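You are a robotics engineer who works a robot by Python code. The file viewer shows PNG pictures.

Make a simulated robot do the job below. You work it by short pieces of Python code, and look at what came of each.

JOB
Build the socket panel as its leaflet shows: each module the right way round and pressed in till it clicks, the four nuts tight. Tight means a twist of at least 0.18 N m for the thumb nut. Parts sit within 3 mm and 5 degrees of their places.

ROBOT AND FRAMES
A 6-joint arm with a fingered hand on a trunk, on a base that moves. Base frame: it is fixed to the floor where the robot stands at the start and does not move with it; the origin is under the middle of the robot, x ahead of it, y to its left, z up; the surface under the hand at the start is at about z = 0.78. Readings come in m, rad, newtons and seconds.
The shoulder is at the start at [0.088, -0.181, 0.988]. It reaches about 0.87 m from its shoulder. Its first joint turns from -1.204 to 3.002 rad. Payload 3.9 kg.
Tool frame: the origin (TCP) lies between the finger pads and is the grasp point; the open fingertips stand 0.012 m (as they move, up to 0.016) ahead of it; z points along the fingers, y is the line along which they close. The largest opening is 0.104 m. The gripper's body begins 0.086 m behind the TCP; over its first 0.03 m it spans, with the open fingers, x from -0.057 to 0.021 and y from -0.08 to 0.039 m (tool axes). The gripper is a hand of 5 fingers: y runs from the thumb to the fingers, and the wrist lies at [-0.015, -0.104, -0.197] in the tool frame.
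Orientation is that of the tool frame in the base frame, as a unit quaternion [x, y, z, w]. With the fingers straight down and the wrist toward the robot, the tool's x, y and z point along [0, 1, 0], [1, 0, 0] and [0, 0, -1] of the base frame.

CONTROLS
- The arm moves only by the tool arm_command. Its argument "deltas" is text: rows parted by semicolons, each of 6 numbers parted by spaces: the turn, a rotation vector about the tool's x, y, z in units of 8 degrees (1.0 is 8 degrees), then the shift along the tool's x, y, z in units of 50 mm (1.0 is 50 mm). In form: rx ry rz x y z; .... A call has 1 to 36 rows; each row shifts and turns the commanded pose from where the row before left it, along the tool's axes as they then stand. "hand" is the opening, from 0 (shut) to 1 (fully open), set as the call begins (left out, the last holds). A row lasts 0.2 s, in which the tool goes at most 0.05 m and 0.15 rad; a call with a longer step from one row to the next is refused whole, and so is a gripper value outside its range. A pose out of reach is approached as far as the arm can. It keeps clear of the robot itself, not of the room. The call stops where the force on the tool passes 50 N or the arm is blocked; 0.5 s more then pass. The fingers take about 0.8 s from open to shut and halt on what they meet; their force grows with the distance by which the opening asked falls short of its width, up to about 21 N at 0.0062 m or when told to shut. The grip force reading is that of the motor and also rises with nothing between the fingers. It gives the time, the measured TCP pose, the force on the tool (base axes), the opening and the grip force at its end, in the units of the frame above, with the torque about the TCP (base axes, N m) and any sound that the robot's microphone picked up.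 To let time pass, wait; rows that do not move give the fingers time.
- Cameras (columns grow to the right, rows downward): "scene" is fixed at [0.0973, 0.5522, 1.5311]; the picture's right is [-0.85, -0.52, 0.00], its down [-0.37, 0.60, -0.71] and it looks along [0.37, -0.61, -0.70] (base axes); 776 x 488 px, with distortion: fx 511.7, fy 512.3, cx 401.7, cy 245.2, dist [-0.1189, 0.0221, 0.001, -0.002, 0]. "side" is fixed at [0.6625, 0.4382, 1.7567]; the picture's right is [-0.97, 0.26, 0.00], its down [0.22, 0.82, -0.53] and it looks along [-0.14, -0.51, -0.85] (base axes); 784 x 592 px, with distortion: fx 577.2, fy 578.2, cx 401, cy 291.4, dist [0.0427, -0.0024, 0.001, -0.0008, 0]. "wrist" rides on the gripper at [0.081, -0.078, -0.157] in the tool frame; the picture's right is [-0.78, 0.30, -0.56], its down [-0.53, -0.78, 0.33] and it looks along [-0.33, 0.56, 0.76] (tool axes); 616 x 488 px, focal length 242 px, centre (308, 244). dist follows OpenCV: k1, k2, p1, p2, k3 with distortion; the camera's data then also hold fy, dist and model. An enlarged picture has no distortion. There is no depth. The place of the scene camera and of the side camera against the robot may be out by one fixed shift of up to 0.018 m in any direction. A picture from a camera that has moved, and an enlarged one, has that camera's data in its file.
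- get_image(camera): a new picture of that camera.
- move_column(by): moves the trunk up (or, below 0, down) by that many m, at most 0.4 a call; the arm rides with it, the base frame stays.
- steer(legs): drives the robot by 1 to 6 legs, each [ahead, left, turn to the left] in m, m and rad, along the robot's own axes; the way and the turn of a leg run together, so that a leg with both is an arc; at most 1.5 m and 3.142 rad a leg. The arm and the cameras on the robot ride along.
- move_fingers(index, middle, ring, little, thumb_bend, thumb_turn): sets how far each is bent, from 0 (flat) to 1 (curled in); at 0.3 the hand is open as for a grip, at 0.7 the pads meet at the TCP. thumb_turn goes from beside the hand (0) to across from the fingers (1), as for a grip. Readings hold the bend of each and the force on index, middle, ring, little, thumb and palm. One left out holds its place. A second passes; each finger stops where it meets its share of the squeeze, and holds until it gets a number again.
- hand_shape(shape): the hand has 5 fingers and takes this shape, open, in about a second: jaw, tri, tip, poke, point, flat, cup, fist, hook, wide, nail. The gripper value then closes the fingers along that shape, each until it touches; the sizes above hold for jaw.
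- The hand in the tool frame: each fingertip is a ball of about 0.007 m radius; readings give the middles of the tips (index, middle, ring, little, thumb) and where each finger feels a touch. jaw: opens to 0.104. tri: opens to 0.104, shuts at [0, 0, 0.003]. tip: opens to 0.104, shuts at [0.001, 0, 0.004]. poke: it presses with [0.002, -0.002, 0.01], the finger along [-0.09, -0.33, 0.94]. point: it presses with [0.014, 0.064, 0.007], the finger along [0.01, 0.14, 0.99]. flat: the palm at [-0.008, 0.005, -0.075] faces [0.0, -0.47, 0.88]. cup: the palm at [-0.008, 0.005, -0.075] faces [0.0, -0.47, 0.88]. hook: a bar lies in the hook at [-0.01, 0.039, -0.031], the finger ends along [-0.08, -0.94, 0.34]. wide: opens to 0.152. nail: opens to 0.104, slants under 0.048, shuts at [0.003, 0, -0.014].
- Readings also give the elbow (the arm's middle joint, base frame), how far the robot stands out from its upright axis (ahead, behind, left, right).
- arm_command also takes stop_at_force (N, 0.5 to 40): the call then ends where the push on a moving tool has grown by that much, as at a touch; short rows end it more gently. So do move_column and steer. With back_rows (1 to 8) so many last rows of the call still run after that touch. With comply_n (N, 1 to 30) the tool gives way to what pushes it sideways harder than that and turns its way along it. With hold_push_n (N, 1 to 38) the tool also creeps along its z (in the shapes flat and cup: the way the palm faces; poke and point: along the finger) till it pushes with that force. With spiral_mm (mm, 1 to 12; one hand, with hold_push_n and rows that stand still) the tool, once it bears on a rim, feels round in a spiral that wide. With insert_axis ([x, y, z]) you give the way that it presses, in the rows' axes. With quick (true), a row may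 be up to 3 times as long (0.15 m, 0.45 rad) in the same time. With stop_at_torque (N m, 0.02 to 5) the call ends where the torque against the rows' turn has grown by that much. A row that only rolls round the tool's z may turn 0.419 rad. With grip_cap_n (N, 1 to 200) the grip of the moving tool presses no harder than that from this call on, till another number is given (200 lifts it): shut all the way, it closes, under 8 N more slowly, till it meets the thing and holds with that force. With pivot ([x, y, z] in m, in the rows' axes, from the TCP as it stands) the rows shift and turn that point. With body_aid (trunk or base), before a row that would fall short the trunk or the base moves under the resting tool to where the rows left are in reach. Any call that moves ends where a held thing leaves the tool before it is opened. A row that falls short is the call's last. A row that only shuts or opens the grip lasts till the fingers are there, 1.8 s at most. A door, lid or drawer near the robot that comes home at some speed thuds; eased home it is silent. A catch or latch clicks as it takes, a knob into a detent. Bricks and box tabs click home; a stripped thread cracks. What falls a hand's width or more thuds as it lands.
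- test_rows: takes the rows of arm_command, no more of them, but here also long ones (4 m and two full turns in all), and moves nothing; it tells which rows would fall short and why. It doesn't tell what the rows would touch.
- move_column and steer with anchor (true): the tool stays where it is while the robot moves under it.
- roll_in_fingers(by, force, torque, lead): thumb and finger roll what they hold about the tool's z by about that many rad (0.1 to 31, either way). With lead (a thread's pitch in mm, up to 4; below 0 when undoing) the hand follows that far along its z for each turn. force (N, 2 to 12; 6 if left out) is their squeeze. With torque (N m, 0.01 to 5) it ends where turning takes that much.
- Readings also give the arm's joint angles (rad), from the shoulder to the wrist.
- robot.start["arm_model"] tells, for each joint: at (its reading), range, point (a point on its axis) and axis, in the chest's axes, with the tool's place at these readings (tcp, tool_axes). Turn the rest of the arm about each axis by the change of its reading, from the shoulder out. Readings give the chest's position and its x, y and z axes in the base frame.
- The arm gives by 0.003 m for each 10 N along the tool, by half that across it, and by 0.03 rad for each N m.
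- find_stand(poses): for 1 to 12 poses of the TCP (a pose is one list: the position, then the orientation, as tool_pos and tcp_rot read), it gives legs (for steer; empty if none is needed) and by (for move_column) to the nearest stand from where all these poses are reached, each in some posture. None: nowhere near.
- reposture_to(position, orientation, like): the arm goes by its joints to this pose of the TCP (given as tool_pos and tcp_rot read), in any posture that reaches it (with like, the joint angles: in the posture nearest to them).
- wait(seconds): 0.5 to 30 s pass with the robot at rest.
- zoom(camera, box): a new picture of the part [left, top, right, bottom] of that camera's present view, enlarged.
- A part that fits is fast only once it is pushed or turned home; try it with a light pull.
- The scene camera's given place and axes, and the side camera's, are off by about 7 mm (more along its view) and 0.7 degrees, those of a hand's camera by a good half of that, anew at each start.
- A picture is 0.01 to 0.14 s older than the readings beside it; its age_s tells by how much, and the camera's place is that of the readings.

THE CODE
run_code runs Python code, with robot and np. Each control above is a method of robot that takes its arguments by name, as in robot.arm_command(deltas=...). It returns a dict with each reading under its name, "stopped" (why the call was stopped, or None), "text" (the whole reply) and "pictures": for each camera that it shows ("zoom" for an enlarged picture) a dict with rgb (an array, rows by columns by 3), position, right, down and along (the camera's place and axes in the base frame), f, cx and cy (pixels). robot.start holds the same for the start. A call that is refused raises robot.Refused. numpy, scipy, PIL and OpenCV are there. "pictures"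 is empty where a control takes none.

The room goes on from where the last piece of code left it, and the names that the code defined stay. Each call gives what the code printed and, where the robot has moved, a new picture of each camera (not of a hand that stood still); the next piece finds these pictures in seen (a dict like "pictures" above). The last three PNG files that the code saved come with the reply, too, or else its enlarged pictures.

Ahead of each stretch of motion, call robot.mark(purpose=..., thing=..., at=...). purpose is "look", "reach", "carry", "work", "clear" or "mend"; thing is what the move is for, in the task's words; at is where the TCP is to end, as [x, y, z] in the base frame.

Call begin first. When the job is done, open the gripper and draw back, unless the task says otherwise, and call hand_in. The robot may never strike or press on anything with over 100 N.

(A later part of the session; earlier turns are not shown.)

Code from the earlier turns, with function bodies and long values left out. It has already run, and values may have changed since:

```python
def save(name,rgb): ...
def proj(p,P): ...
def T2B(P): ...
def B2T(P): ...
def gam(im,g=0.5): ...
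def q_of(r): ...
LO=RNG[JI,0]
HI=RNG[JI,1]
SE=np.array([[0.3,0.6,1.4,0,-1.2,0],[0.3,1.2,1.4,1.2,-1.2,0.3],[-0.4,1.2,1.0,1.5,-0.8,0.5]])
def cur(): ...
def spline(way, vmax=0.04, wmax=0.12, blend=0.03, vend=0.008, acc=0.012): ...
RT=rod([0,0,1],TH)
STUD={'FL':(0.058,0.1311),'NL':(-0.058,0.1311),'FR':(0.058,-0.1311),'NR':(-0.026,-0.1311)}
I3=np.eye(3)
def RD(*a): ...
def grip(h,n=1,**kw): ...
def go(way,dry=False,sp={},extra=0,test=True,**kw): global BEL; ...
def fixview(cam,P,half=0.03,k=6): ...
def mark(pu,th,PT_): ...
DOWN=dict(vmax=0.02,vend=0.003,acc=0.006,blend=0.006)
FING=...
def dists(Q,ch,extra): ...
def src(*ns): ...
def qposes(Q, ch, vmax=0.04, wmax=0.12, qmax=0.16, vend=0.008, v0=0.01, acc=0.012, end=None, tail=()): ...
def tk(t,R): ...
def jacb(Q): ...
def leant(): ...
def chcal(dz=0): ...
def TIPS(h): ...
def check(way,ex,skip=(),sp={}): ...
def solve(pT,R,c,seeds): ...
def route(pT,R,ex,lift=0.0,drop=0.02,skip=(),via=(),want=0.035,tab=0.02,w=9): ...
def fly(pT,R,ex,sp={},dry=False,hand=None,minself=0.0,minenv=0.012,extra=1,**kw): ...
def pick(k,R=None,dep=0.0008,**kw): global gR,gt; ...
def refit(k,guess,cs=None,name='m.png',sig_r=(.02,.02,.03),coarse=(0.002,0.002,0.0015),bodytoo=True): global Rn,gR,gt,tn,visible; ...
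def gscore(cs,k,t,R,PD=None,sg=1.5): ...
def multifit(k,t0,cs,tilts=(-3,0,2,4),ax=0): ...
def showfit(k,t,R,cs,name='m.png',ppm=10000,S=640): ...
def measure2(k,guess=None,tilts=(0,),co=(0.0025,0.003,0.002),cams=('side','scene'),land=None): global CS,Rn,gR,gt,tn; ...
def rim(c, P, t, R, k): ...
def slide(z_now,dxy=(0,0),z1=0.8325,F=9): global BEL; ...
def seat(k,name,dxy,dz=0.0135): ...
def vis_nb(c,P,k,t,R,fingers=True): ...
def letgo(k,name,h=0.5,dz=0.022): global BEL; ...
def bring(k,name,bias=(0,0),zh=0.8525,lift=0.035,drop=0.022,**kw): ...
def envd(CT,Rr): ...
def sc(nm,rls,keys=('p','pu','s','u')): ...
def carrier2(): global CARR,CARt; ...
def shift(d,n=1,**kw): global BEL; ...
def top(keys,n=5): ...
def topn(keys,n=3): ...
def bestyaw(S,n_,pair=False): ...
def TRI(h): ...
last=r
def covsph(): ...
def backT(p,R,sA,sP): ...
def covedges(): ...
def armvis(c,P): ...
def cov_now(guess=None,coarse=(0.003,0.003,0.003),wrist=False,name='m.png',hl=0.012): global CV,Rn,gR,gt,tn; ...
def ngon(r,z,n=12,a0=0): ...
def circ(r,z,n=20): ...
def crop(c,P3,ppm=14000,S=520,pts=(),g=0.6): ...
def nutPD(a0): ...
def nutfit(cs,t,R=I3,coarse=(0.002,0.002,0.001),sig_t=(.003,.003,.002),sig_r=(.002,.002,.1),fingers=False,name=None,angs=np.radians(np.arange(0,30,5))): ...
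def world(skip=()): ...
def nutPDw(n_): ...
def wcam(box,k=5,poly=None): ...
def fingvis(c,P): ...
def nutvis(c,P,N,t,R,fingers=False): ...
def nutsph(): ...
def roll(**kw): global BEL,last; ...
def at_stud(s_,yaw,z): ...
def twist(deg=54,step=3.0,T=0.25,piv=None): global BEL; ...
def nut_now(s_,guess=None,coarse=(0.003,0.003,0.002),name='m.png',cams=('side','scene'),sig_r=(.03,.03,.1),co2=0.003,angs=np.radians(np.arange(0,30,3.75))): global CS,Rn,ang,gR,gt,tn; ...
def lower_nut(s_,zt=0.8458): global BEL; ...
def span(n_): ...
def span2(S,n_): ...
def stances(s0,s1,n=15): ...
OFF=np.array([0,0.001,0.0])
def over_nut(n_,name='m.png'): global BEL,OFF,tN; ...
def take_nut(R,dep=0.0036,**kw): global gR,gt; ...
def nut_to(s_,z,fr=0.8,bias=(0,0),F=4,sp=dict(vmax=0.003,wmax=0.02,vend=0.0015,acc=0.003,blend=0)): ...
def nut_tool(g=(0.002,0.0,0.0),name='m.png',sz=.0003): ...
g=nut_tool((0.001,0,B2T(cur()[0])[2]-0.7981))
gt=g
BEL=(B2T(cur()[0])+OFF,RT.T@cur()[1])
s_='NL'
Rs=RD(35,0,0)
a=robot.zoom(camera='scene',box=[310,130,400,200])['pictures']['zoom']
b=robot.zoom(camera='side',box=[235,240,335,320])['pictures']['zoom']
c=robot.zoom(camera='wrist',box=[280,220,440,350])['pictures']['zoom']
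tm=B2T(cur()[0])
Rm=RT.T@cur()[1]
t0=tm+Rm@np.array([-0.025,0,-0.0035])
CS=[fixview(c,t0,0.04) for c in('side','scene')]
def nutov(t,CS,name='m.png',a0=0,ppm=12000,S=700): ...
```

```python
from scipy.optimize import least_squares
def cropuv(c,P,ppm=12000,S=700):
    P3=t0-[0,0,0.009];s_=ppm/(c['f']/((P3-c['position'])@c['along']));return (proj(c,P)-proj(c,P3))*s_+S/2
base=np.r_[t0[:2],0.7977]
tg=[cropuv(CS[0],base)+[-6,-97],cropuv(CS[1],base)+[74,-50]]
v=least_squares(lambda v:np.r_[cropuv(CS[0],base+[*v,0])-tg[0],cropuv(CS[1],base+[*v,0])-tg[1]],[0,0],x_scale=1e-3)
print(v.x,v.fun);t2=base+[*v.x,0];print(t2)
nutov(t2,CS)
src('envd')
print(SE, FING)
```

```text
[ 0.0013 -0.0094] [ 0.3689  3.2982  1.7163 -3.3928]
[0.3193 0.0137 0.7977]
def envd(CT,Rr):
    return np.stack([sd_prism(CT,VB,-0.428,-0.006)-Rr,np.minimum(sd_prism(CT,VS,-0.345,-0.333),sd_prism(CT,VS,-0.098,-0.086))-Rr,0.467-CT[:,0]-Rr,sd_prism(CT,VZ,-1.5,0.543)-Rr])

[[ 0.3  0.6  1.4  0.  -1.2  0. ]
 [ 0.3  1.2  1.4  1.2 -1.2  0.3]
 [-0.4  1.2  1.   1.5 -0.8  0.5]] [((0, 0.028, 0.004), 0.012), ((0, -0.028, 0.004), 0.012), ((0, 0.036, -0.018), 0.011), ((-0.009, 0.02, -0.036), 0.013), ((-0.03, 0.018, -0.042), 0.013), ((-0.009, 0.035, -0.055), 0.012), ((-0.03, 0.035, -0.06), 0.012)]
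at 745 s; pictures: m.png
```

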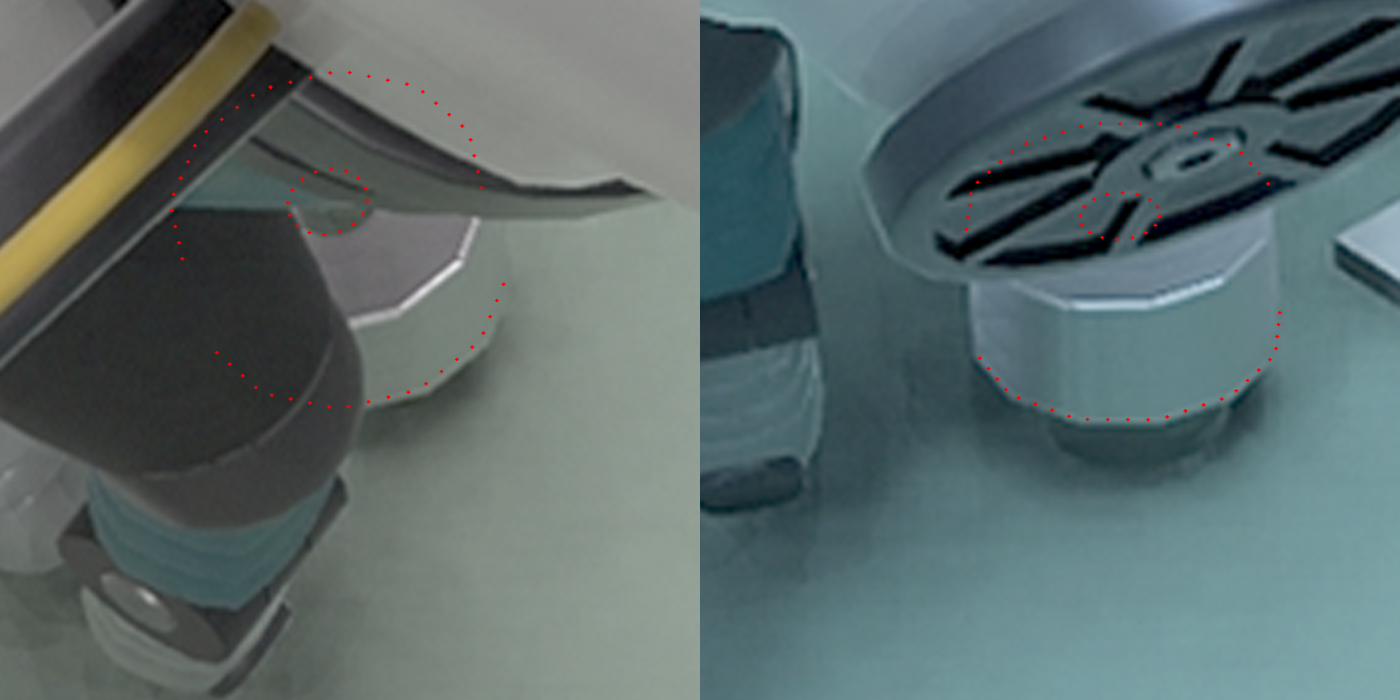

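```python
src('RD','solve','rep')
c=chcal();qa=q_of(last)
PG=np.array([0.0026,0.0003,0.0])
for yaw in(-30,-36,-41,-46,-50,-55,-60):
  for tilt,rl in((0,0),):
    R=RD(yaw,tilt,rl);p=t2-R@PG
    try:
        q=solve(p,R,c,[qa]);e,t_,sf,tp=dists(q[None],c,TIPS(0.36))
        print(yaw,tilt,rl,q.round(2),'env %.3f sph %d self %.3f'%(e.min(),e.argmin(),sf.min()),'smin %.3f'%jacb(q[None])[1].min())
    except Exception as ex: print(yaw,tilt,rl,'no',ex)
print(qa)
```

```text
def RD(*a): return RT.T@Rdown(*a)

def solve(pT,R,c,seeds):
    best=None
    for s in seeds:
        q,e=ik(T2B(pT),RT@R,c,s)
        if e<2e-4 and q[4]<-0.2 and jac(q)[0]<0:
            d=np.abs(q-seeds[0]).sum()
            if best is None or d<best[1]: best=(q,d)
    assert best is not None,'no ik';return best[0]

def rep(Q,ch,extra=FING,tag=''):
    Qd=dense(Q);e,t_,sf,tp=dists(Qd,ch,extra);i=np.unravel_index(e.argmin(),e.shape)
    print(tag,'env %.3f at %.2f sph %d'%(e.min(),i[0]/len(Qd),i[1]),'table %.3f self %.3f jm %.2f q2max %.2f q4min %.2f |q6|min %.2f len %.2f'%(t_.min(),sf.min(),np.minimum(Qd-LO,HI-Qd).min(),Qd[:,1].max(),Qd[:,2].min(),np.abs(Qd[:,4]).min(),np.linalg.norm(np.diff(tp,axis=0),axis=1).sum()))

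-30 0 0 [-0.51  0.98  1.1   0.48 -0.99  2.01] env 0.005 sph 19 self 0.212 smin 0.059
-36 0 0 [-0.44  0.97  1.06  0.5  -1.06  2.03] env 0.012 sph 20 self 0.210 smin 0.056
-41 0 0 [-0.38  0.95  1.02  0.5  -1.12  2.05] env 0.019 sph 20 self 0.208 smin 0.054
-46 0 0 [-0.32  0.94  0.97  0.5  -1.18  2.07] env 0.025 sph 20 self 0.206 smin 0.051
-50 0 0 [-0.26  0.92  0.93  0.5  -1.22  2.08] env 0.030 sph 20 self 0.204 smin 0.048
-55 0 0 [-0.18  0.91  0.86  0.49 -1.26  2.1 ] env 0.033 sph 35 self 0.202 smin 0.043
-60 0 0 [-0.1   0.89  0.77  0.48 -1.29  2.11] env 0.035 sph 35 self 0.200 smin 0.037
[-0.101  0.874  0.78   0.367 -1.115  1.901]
at 745 s; pictures: none, as the robot has not moved
```

```python
print(LO,HI);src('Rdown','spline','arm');print(DOWN)
BEL=(B2T(cur()[0])+OFF,RT.T@cur()[1])
for yaw in(-43,-45):
  R=RD(yaw,0,0);p=t2-R@PG
  way=[(BEL[0]+[-0.003,-0.005,0.010],BEL[1]),(p+[0.002,0.004,0.019],R),(p+[0,0,0.016],R)]
  Q=check(way,TIPS(0.38),sp=dict(vmax=0.012,wmax=0.05,vend=0.003,acc=0.005))
  go(way,dry=True,sp=dict(vmax=0.012,wmax=0.05,vend=0.003,acc=0.005))
```

```text
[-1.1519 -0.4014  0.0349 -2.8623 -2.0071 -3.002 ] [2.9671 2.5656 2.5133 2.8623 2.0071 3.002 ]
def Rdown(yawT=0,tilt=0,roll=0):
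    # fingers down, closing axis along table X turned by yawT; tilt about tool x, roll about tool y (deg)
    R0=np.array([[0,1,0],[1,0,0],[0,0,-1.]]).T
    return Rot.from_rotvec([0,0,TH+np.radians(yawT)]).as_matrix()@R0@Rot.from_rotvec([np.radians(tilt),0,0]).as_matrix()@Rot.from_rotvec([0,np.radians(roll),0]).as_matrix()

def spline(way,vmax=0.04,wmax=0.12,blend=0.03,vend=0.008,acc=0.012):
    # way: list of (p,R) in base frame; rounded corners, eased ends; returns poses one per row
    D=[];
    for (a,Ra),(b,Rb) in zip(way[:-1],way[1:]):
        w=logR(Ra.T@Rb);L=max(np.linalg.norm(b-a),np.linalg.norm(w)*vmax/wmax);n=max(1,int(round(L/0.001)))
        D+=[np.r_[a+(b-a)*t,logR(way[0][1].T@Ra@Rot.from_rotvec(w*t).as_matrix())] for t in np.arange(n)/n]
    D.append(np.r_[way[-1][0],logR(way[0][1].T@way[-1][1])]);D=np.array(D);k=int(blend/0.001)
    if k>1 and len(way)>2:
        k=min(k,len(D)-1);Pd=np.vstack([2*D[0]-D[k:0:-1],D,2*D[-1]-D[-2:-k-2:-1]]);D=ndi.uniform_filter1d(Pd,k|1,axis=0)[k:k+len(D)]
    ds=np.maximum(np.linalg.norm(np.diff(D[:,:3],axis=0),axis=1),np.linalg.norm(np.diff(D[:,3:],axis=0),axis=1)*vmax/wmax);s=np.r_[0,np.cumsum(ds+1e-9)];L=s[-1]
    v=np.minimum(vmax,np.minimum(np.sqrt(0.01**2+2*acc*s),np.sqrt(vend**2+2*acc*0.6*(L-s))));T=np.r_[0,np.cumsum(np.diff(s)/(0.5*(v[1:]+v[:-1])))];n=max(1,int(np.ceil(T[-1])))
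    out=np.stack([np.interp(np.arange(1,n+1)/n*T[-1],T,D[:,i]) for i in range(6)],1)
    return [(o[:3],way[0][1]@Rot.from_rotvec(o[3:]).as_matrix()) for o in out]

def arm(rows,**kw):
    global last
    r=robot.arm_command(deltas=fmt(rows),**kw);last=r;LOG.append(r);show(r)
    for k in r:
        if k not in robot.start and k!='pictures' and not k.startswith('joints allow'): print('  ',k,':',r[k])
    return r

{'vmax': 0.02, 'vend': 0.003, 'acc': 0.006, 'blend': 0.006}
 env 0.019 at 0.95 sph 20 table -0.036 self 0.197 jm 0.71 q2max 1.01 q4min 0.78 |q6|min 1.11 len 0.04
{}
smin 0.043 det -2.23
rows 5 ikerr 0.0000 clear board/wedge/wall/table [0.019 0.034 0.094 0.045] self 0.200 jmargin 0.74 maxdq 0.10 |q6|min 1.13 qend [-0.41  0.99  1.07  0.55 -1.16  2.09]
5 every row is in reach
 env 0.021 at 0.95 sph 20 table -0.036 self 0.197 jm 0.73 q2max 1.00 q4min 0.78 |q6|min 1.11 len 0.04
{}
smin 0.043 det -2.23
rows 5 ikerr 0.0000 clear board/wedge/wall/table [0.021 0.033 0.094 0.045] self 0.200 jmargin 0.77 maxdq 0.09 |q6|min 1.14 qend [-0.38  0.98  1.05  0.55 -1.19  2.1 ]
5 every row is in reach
at 745 s; pictures: scene, wrist, side
```

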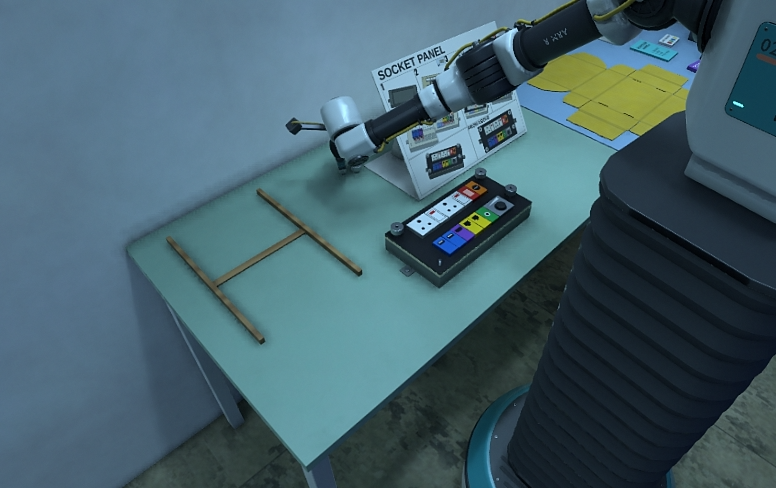

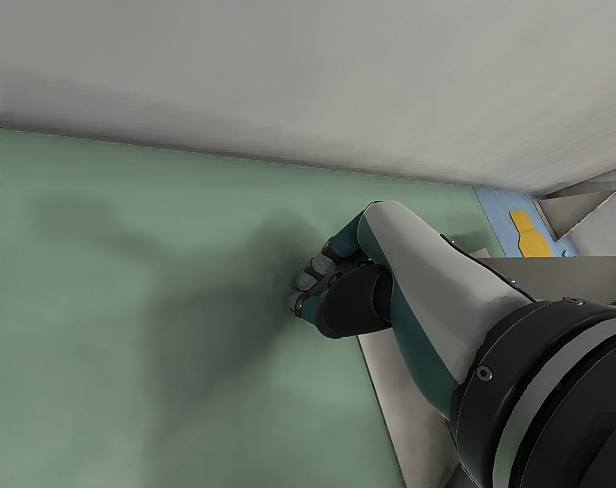

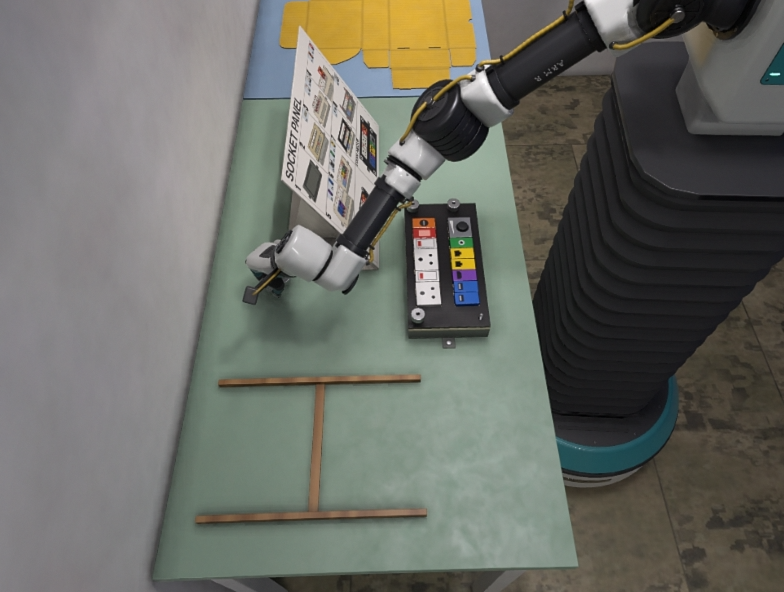

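```python
R=RD(-50,0,0);p=t2-R@PG+[0,0,0.0005]
mark('mend','thumb nut',p)
way=[(BEL[0]+[-0.001,-0.002,0.004],BEL[1]),(p,R)]
sp=dict(vmax=0.006,wmax=0.03,vend=0.002,acc=0.003,blend=0.006)
Q=check(way,TIPS(0.40),sp=sp)
poses=spline([(T2B(BEL[0]),RT@BEL[1])]+[(T2B(a),RT@b) for a,b in way],**sp);print(np.array([B2T(a) for a,b in poses]).round(4))
r=go(way,sp=sp,hand=0.40,stop_at_force=5,extra=1);leant()
g=nut_tool((0.002,0,B2T(cur()[0])[2]-0.7981))
print(last['fingertips'])
```

```text
env 0.030 at 0.97 sph 20 table -0.036 self 0.197 jm 0.75 q2max 0.93 q4min 0.78 |q6|min 1.11 len 0.04
{}
smin 0.043 det -2.23
[[0.3318 0.0385 0.7984]
 [0.329  0.0335 0.7985]
 [0.3262 0.0285 0.7984]
 [0.3234 0.0235 0.7984]
 [0.3206 0.0185 0.7983]
 [0.3185 0.0147 0.7982]
 [0.3171 0.0123 0.7982]]
rows 7 ikerr 0.0000 clear board/wedge/wall/table [0.03  0.032 0.092 0.041] self 0.198 jmargin 0.76 maxdq 0.03 |q6|min 1.12 qend [-0.23  0.91  0.89  0.48 -1.21  2.07]
t 746.5 stop None T [0.318  0.0116 0.8007] F [-0.5, 0.5, 0.3] M [-0.02, -0.02, -0.01] w 0.038 ff [0.1, 0.1, 0.0, 0.0, 0.0, 0.0]
   stops so far : 2
   read-bel mm [-0.1 -0.6  2.5] deg [-0.36  0.2   0.04]
['stops so far: 2']
nut [317.8   14.68 797.88] axis tilt deg [ 0.31 -0.94] corner at 0.3 deg score [0.055 0.054 0.054]
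tool [0.318  0.0116 0.8007] in tool [ 1.9 -2.5  2.8]
[[0.0003, 0.0266, 0.0053], [-0.009, -0.0044, -0.0467], [-0.0253, -0.0072, -0.0552], [-0.0363, -0.0077, -0.0614], [-0.0004, -0.0288, 0.0037]]
at 747 s; pictures: scene, wrist, side, m.png
```

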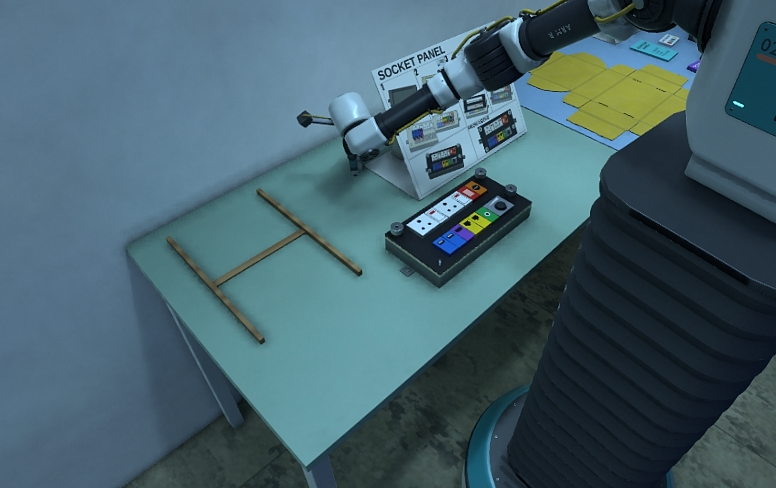

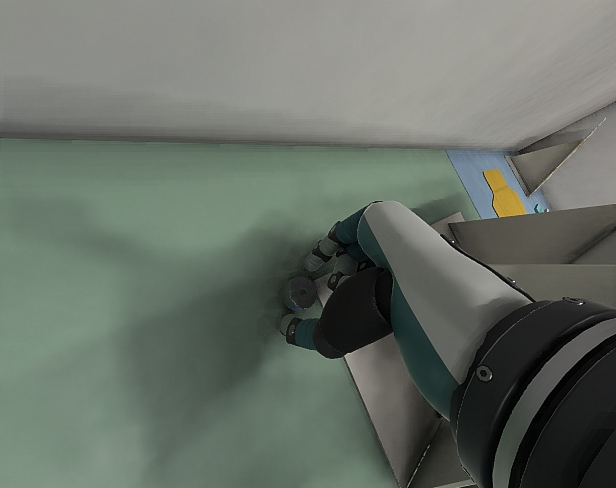

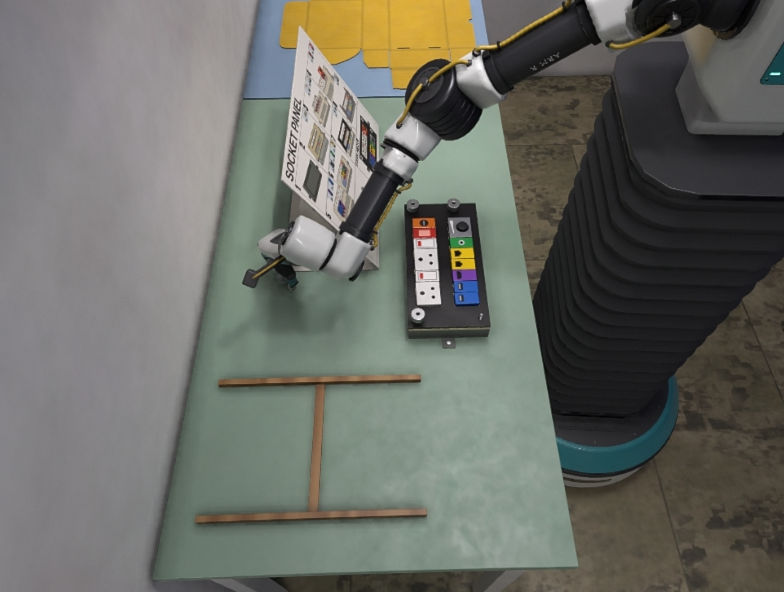

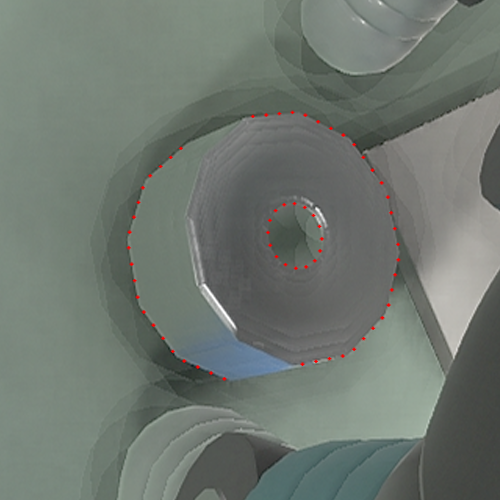

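```python
Rm=RT.T@cur()[1]
shift(Rm@np.array([-0.0004,-0.0020,0.0024]),n=2,hand=0.33)
g=nut_tool((0.002,0,B2T(cur()[0])[2]-0.7980))
print(last['fingertips'])
```

```text
t 747.4 stop None T [0.3162 0.0114 0.7963] F [0.2, 0.3, -0.2] M [0.01, 0.03, -0.01] w 0.033 ff [0.0, 0.0, 0.0, 0.0, 0.0, 0.1]
   stops so far : 2
nut [319.58  14.64 798.09] axis tilt deg [-0.09 -0.55] corner at 25.6 deg score [0.053 0.053 0.053]
tool [0.3162 0.0114 0.7963] in tool [ 4.6 -0.3 -1.8]
[[0.0005, 0.0237, 0.0045], [-0.009, -0.0044, -0.0467], [-0.0253, -0.0072, -0.0552], [-0.0363, -0.0077, -0.0614], [0.0001, -0.0244, 0.003]]
at 747 s; pictures: scene, wrist, side, m.png
```

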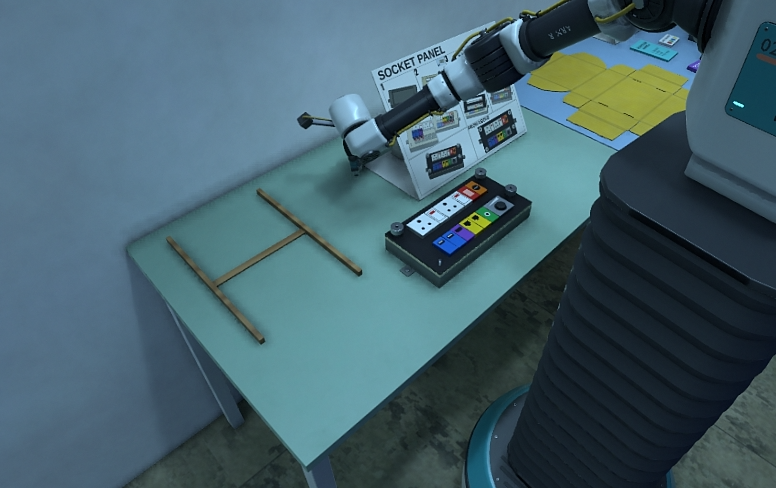

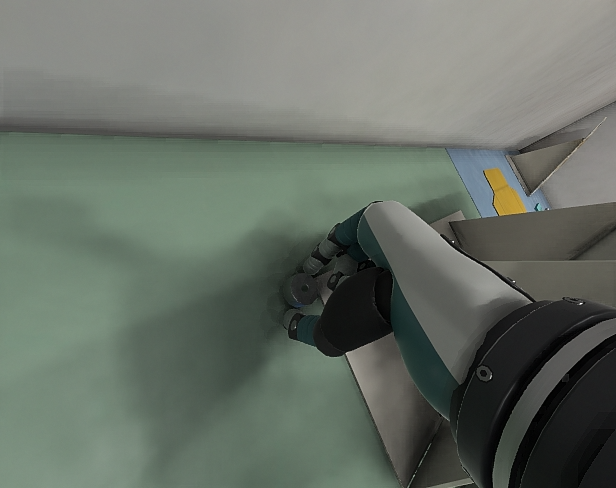

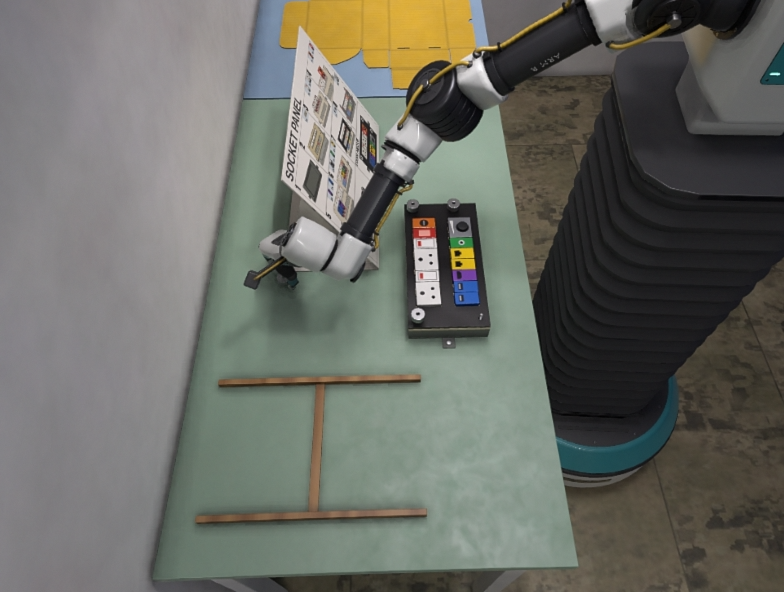

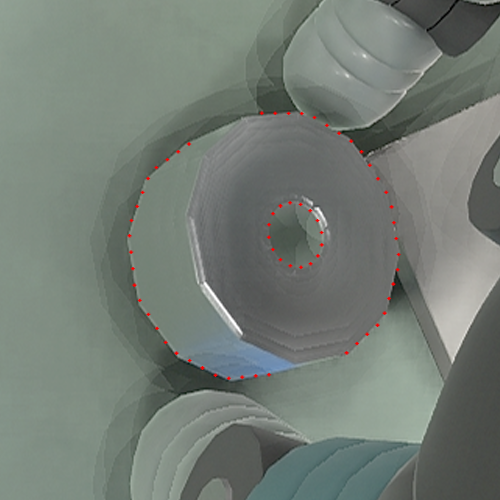

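```python
for z0 in(-0.004,-0.002,0.0,0.002):
    g=nut_tool((0.004,0,z0),sz=0.004,name=None)
tm=B2T(cur()[0]);Rm=RT.T@cur()[1]
tips=np.array(last['fingertips'])[[0,4]]@Rm.T+tm
t0=t2.copy();CS=[fixview(c,t0,0.04) for c in('side','scene')]
P0,D0,N=nutPD(0);P=P0+t2
def ball(c,p,r=0.007):
    a=np.linspace(0,2*np.pi,24);return p+r*(np.outer(np.cos(a),c['right'])+np.outer(np.sin(a),c['down']))
save('m.png',np.hstack([crop(c,t0-[0,0,0.005],pts=[(P[nutvis(c,P,N,t2,I3)],(255,0,0))]+[(ball(c,p),(0,255,0)) for p in tips],ppm=10000,S=760) for c in CS]))
```

```text
nut [319.65  14.93 798.48] axis tilt deg [ 0.22 -0.49] corner at 2.6 deg score [0.053 0.053 0.052]
tool [0.3162 0.0114 0.7963] in tool [ 4.8 -0.4 -2.2]
nut [319.69  15.28 799.15] axis tilt deg [-0.03 -0.19] corner at 8.2 deg score [0.054 0.053 0.052]
tool [0.3162 0.0114 0.7963] in tool [ 5.1 -0.7 -2.9]
nut [319.62  14.75 798.21] axis tilt deg [ 0.3  -0.54] corner at 0.3 deg score [0.053 0.053 0.052]
tool [0.3162 0.0114 0.7963] in tool [ 4.7 -0.3 -1.9]
nut [319.69  14.97 798.72] axis tilt deg [ 0.11 -0.24] corner at 9.2 deg score [0.053 0.053 0.052]
tool [0.3162 0.0114 0.7963] in tool [ 4.9 -0.5 -2.5]
at 747 s; pictures: m.png
```

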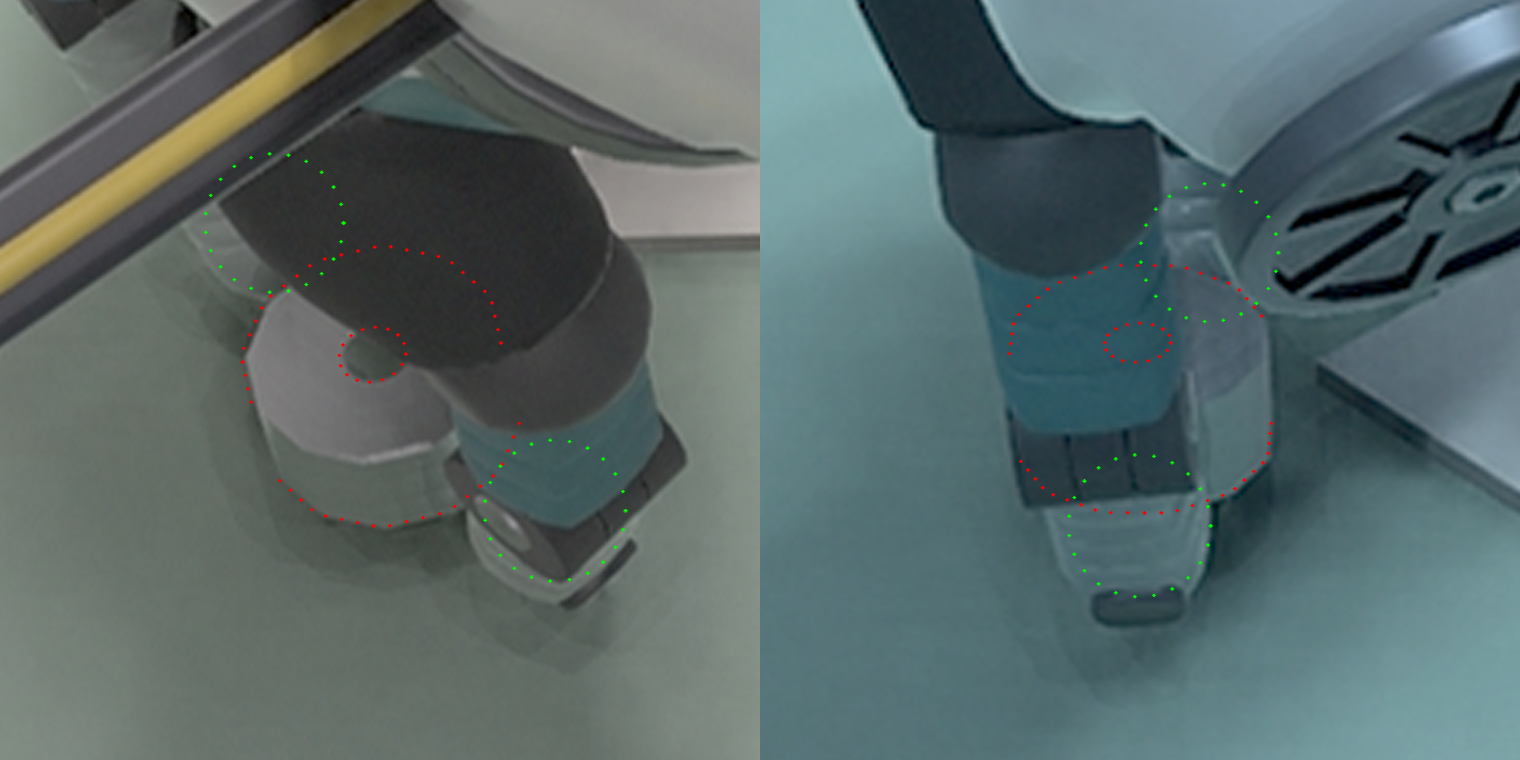

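```python
Rm=RT.T@cur()[1]
shift(Rm@np.array([0.0016,-0.0003,-0.0016]),n=2)
g=nut_tool((0.003,0,B2T(cur()[0])[2]-0.7980),sz=0.002)
```

```text
t 748.1 stop None T [0.3178 0.0141 0.7983] F [0.4, -0.4, 0.1] M [0.05, -0.02, 0.0] w 0.0337 ff [0.0, 0.0, 0.1, 0.0, 0.0, 0.0]
   stops so far : 2
nut [318.76  14.64 798.59] axis tilt deg [ 0.55 -0.31] corner at 5.8 deg score [0.053 0.052 0.052]
tool [0.3178 0.0141 0.7983] in tool [ 1.   0.2 -0.3]
at 748 s; pictures: scene, wrist, side, m.png
```

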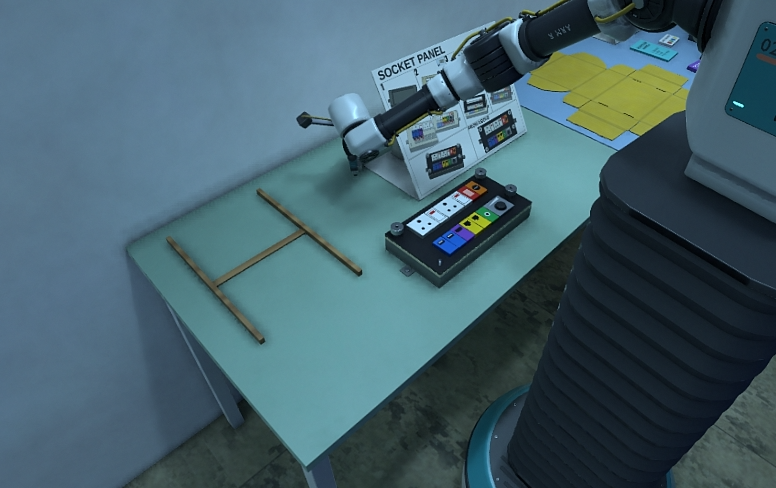

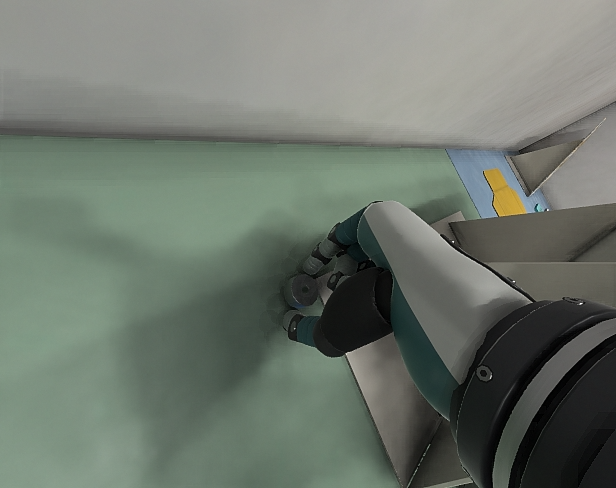

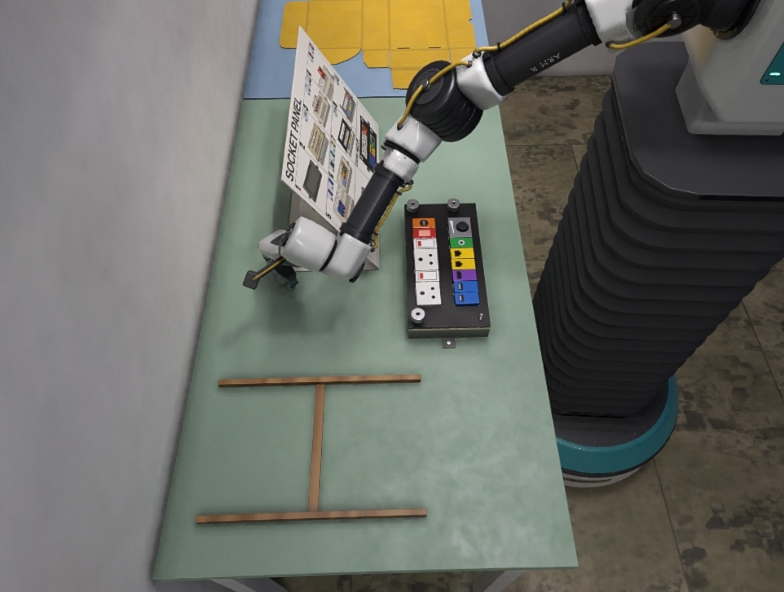

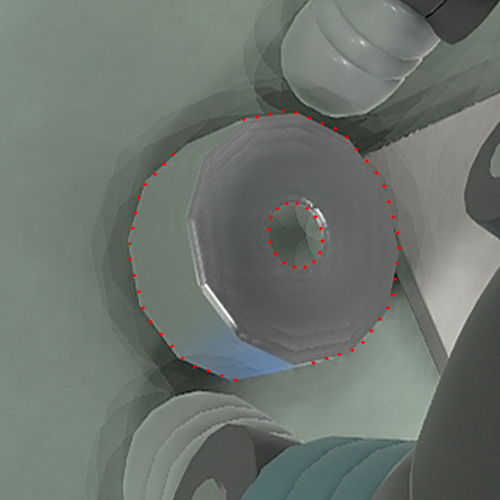

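```python
mark('reach','thumb nut',[0.3178,0.0141,0.7983])
r=grip(0.0,n=1,grip_cap_n=5)
g=nut_tool((0.002,0,B2T(cur()[0])[2]-0.7980),sz=0.002)
print(r['finger forces'],r.get('touch'))
```

```text
t 749.5 stop None T [0.3174 0.0145 0.7984] F [0.2, 0.6, -1.1] M [0.02, 0.0, -0.03] w 0.0205 ff [4.2, 0.0, 0.0, 0.0, 4.4, 0.0]
   mean force : [-0.04, -0.06, 0.15]
   touch : [[0.0019, 0.0114, 0.0039], None, None, None, [-0.0007, -0.0131, 0.0031]]
   stops so far : 2
   tips [[0.0, 0.0165, 0.0037], [-0.0095, -0.0042, -0.0516], [-0.0002, -0.0193, 0.0028]] gripF 3.0
nut [318.07  15.07 798.29] axis tilt deg [ 0.15 -0.27] corner at 5.0 deg score [0.052 0.052 0.051]
tool [0.3174 0.0145 0.7984] in tool [ 0.8 -0.   0.1]
[4.2, 0.0, 0.0, 0.0, 4.4, 0.0] [[0.0019, 0.0114, 0.0039], None, None, None, [-0.0007, -0.0131, 0.0031]]
at 749 s; pictures: scene, wrist, side, m.png
```

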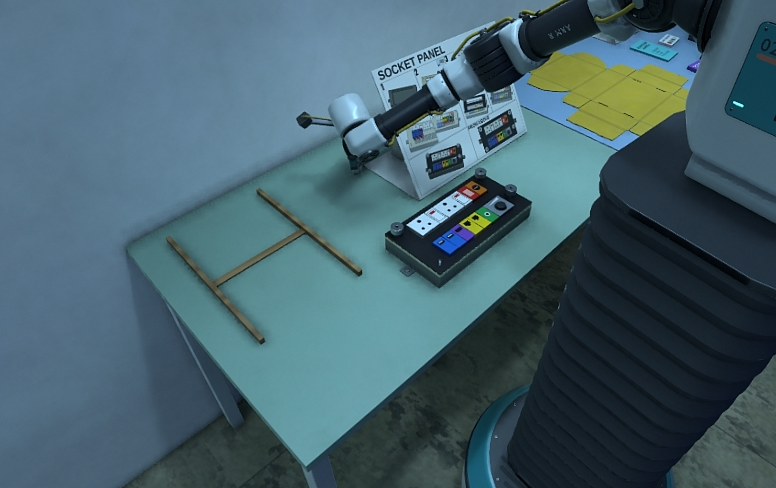

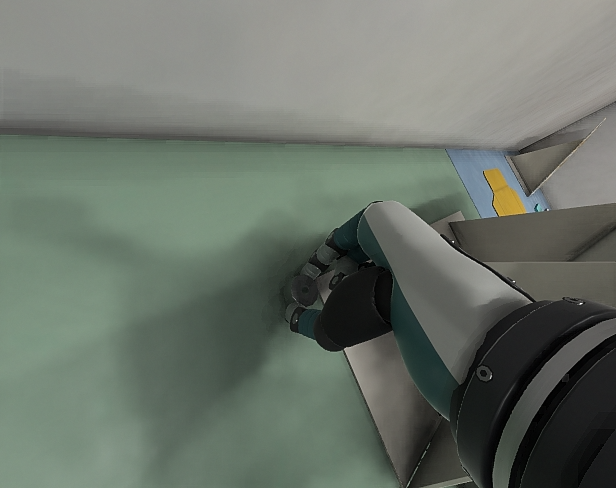

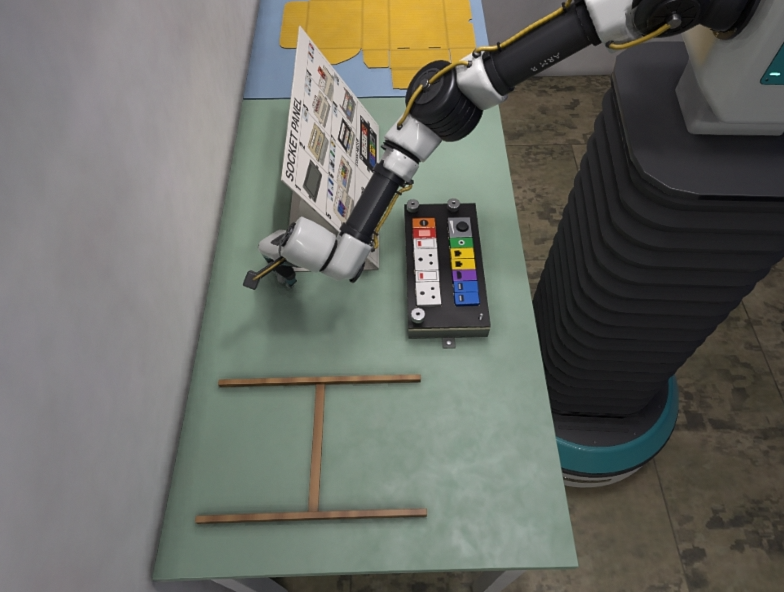

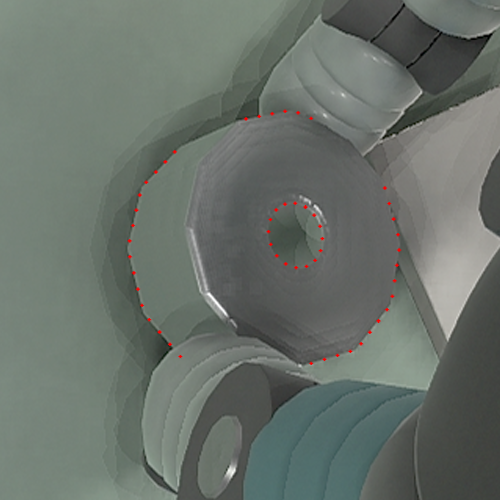

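```python
gt=g.copy();OFF=t2-(B2T(cur()[0])+RT.T@cur()[1]@g);print(OFF)
OFF=np.array([0,0,0.]);BEL=(B2T(cur()[0])+OFF,RT.T@cur()[1]);gR=BEL[1].T
s_='NL';Rs=RD(35,0,0);pT=np.array([*STUD[s_],0.860])-Rs@gt
Q,c=route(pT,Rs,TIPS(0.25)+nutsph(),lift=0.05,drop=0.016)
ps=qposes(Q,c,vmax=0.038,wmax=0.14,qmax=0.2,vend=0.004,acc=0.011,end=(pT,Rs))
print(np.array([np.r_[B2T(a) if a[0]>0 and False else a] for a,b in ps]).round(3))
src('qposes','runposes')
```

```text
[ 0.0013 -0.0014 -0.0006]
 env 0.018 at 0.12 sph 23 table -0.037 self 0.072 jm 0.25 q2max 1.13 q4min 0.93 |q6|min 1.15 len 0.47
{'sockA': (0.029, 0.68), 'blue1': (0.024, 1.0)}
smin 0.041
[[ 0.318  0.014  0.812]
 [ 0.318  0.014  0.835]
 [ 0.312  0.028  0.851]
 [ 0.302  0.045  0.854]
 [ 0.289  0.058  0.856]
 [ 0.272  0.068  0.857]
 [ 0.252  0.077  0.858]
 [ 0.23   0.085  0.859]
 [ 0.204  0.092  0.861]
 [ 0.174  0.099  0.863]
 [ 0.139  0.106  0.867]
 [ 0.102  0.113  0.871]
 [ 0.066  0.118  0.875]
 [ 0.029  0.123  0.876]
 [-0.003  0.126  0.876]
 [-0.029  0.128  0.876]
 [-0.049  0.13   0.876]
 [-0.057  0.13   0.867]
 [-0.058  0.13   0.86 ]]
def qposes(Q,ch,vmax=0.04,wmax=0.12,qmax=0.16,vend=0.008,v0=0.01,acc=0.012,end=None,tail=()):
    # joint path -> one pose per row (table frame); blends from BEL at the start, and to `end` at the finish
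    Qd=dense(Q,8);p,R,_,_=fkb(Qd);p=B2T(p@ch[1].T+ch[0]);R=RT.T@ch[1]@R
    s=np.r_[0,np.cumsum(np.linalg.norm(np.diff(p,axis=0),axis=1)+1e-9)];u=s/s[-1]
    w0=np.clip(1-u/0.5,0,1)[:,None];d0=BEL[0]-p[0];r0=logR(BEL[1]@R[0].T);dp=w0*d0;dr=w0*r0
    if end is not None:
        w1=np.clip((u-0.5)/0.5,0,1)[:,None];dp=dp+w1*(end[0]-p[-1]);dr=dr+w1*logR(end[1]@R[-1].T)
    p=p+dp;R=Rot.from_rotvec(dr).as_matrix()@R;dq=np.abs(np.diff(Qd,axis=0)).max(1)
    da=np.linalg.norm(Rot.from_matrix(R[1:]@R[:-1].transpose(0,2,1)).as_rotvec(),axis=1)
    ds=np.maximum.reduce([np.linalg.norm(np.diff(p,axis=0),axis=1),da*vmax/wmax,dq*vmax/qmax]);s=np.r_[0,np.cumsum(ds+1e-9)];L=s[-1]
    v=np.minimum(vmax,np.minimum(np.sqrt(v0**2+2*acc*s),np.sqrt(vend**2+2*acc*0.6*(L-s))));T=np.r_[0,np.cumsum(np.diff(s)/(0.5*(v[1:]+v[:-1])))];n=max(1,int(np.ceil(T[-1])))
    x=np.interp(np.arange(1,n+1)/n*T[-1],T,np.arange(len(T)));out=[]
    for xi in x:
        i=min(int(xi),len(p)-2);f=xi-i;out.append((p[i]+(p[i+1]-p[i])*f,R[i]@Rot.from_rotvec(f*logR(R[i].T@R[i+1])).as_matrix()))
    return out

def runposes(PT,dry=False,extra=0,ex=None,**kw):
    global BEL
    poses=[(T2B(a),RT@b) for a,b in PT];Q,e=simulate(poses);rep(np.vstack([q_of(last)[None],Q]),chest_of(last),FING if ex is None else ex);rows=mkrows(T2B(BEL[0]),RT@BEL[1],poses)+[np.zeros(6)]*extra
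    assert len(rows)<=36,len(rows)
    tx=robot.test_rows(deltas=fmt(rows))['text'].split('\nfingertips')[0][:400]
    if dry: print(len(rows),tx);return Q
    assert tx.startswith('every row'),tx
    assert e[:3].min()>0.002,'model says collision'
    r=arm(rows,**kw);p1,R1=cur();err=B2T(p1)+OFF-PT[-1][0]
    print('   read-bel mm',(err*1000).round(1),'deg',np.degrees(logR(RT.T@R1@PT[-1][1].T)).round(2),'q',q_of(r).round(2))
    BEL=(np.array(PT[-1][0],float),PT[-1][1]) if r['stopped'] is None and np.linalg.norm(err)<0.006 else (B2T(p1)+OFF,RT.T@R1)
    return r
at 749 s; pictures: none, as the robot has not moved
```

```python
for lf,dr in((0.018,0.026),(0.028,0.026)):
    Q,c=route(pT,Rs,TIPS(0.25)+nutsph(),lift=lf,drop=dr)
    ps=qposes(Q,c,vmax=0.034,wmax=0.13,qmax=0.2,vend=0.004,acc=0.009,end=(pT,Rs))
    print(np.array([a for a,b in ps]).round(3).tolist())
```

```text
env 0.029 at 0.07 sph 23 table -0.037 self 0.072 jm 0.22 q2max 1.04 q4min 0.93 |q6|min 1.15 len 0.47
{'sockA': (0.027, 0.7), 'blue1': (0.024, 1.0)}
smin 0.047
[[0.318, 0.015, 0.812], [0.315, 0.021, 0.829], [0.309, 0.031, 0.846], [0.299, 0.04, 0.859], [0.286, 0.049, 0.868], [0.268, 0.057, 0.872], [0.247, 0.065, 0.873], [0.223, 0.073, 0.874], [0.195, 0.081, 0.873], [0.164, 0.089, 0.873], [0.132, 0.097, 0.873], [0.1, 0.104, 0.874], [0.067, 0.11, 0.875], [0.035, 0.116, 0.877], [0.004, 0.121, 0.879], [-0.023, 0.125, 0.882], [-0.044, 0.128, 0.884], [-0.057, 0.13, 0.878], [-0.057, 0.13, 0.867], [-0.058, 0.13, 0.86]]
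 env 0.026 at 0.08 sph 23 table -0.037 self 0.072 jm 0.22 q2max 1.06 q4min 0.93 |q6|min 1.15 len 0.47
{'sockA': (0.028, 0.7), 'blue1': (0.024, 1.0)}
smin 0.047
[[0.318, 0.014, 0.812], [0.315, 0.019, 0.832], [0.309, 0.031, 0.845], [0.299, 0.042, 0.855], [0.285, 0.052, 0.862], [0.268, 0.061, 0.865], [0.248, 0.069, 0.867], [0.225, 0.076, 0.868], [0.198, 0.084, 0.868], [0.168, 0.091, 0.869], [0.135, 0.099, 0.87], [0.103, 0.106, 0.873], [0.07, 0.112, 0.875], [0.037, 0.117, 0.877], [0.005, 0.122, 0.879], [-0.022, 0.126, 0.882], [-0.044, 0.129, 0.884], [-0.057, 0.13, 0.878], [-0.057, 0.13, 0.867], [-0.058, 0.13, 0.86]]
at 749 s; pictures: none, as the robot has not moved
```

```python
mark('carry','thumb nut',[*STUD[s_],0.847])
r=fly(pT,Rs,TIPS(0.25)+nutsph(),lift=0.018,drop=0.026,sp=dict(vmax=0.034,wmax=0.13,acc=0.009))
print(r['finger forces'],r.get('touch'),r['width'])
nut_now(s_,co2=0.006)
```

```text
env 0.029 at 0.07 sph 23 table -0.037 self 0.072 jm 0.22 q2max 1.04 q4min 0.93 |q6|min 1.15 len 0.47
{'sockA': (0.027, 0.7), 'blue1': (0.024, 1.0)}
smin 0.047
rows 20 ikerr 0.0000 clear board/wedge/wall/table [0.029 0.036 0.109 0.055] self 0.072 jmargin 0.23 maxdq 0.10 |q6|min 1.15 qend [-0.8   0.35  2.22 -0.38 -1.15  1.3 ]
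 env 0.029 at 0.10 sph 23 table -0.037 self 0.072 jm 0.23 q2max 1.04 q4min 0.93 |q6|min 1.15 len 0.46
t 754.7 stop None T [-0.0564  0.1332  0.8605] F [0.1, -0.1, -0.4] M [0.0, 0.04, -0.01] w 0.0199 ff [2.5, 0.0, 0.1, 0.1, 2.6, 0.1]
   touch : [[0.0011, 0.0118, 0.0044], None, None, None, [-0.0009, -0.0151, 0.0024]]
   stops so far : 2
   read-bel mm [1.1 2.8 0.4] deg [ 0.17 -0.19 -0.28] q [-0.78  0.35  2.21 -0.38 -1.15  1.3 ]
['stops so far: 2']
[2.5, 0.0, 0.1, 0.1, 2.6, 0.1] [[0.0011, 0.0118, 0.0044], None, None, None, [-0.0009, -0.0151, 0.0024]] 0.0199
efit shift mm [ 0.73  0.58 -1.02] turn deg [ 0.05  0.03 -0.05] n [1238] of [1353] med res mm 0.114
tool [-0.0569  0.1326  0.8609] off mm [-0.5 -0.6  0.4] rot vs down [ 0.2  -0.2  34.93] roff [0.07 0.06 0.21]
nut [-56.49 133.25 859.04] axis tilt deg [0.88 0.41] corner at 0.8 deg score [0.166 0.165 0.164]
top off stud mm [1.51 2.15] bottom [1.2  2.   5.15] gap to cover 17.15 tool off stud [1.09 1.5 ] gt [0.3 0.7 1.9]
at 755 s; pictures: scene, wrist, side, m.png
```

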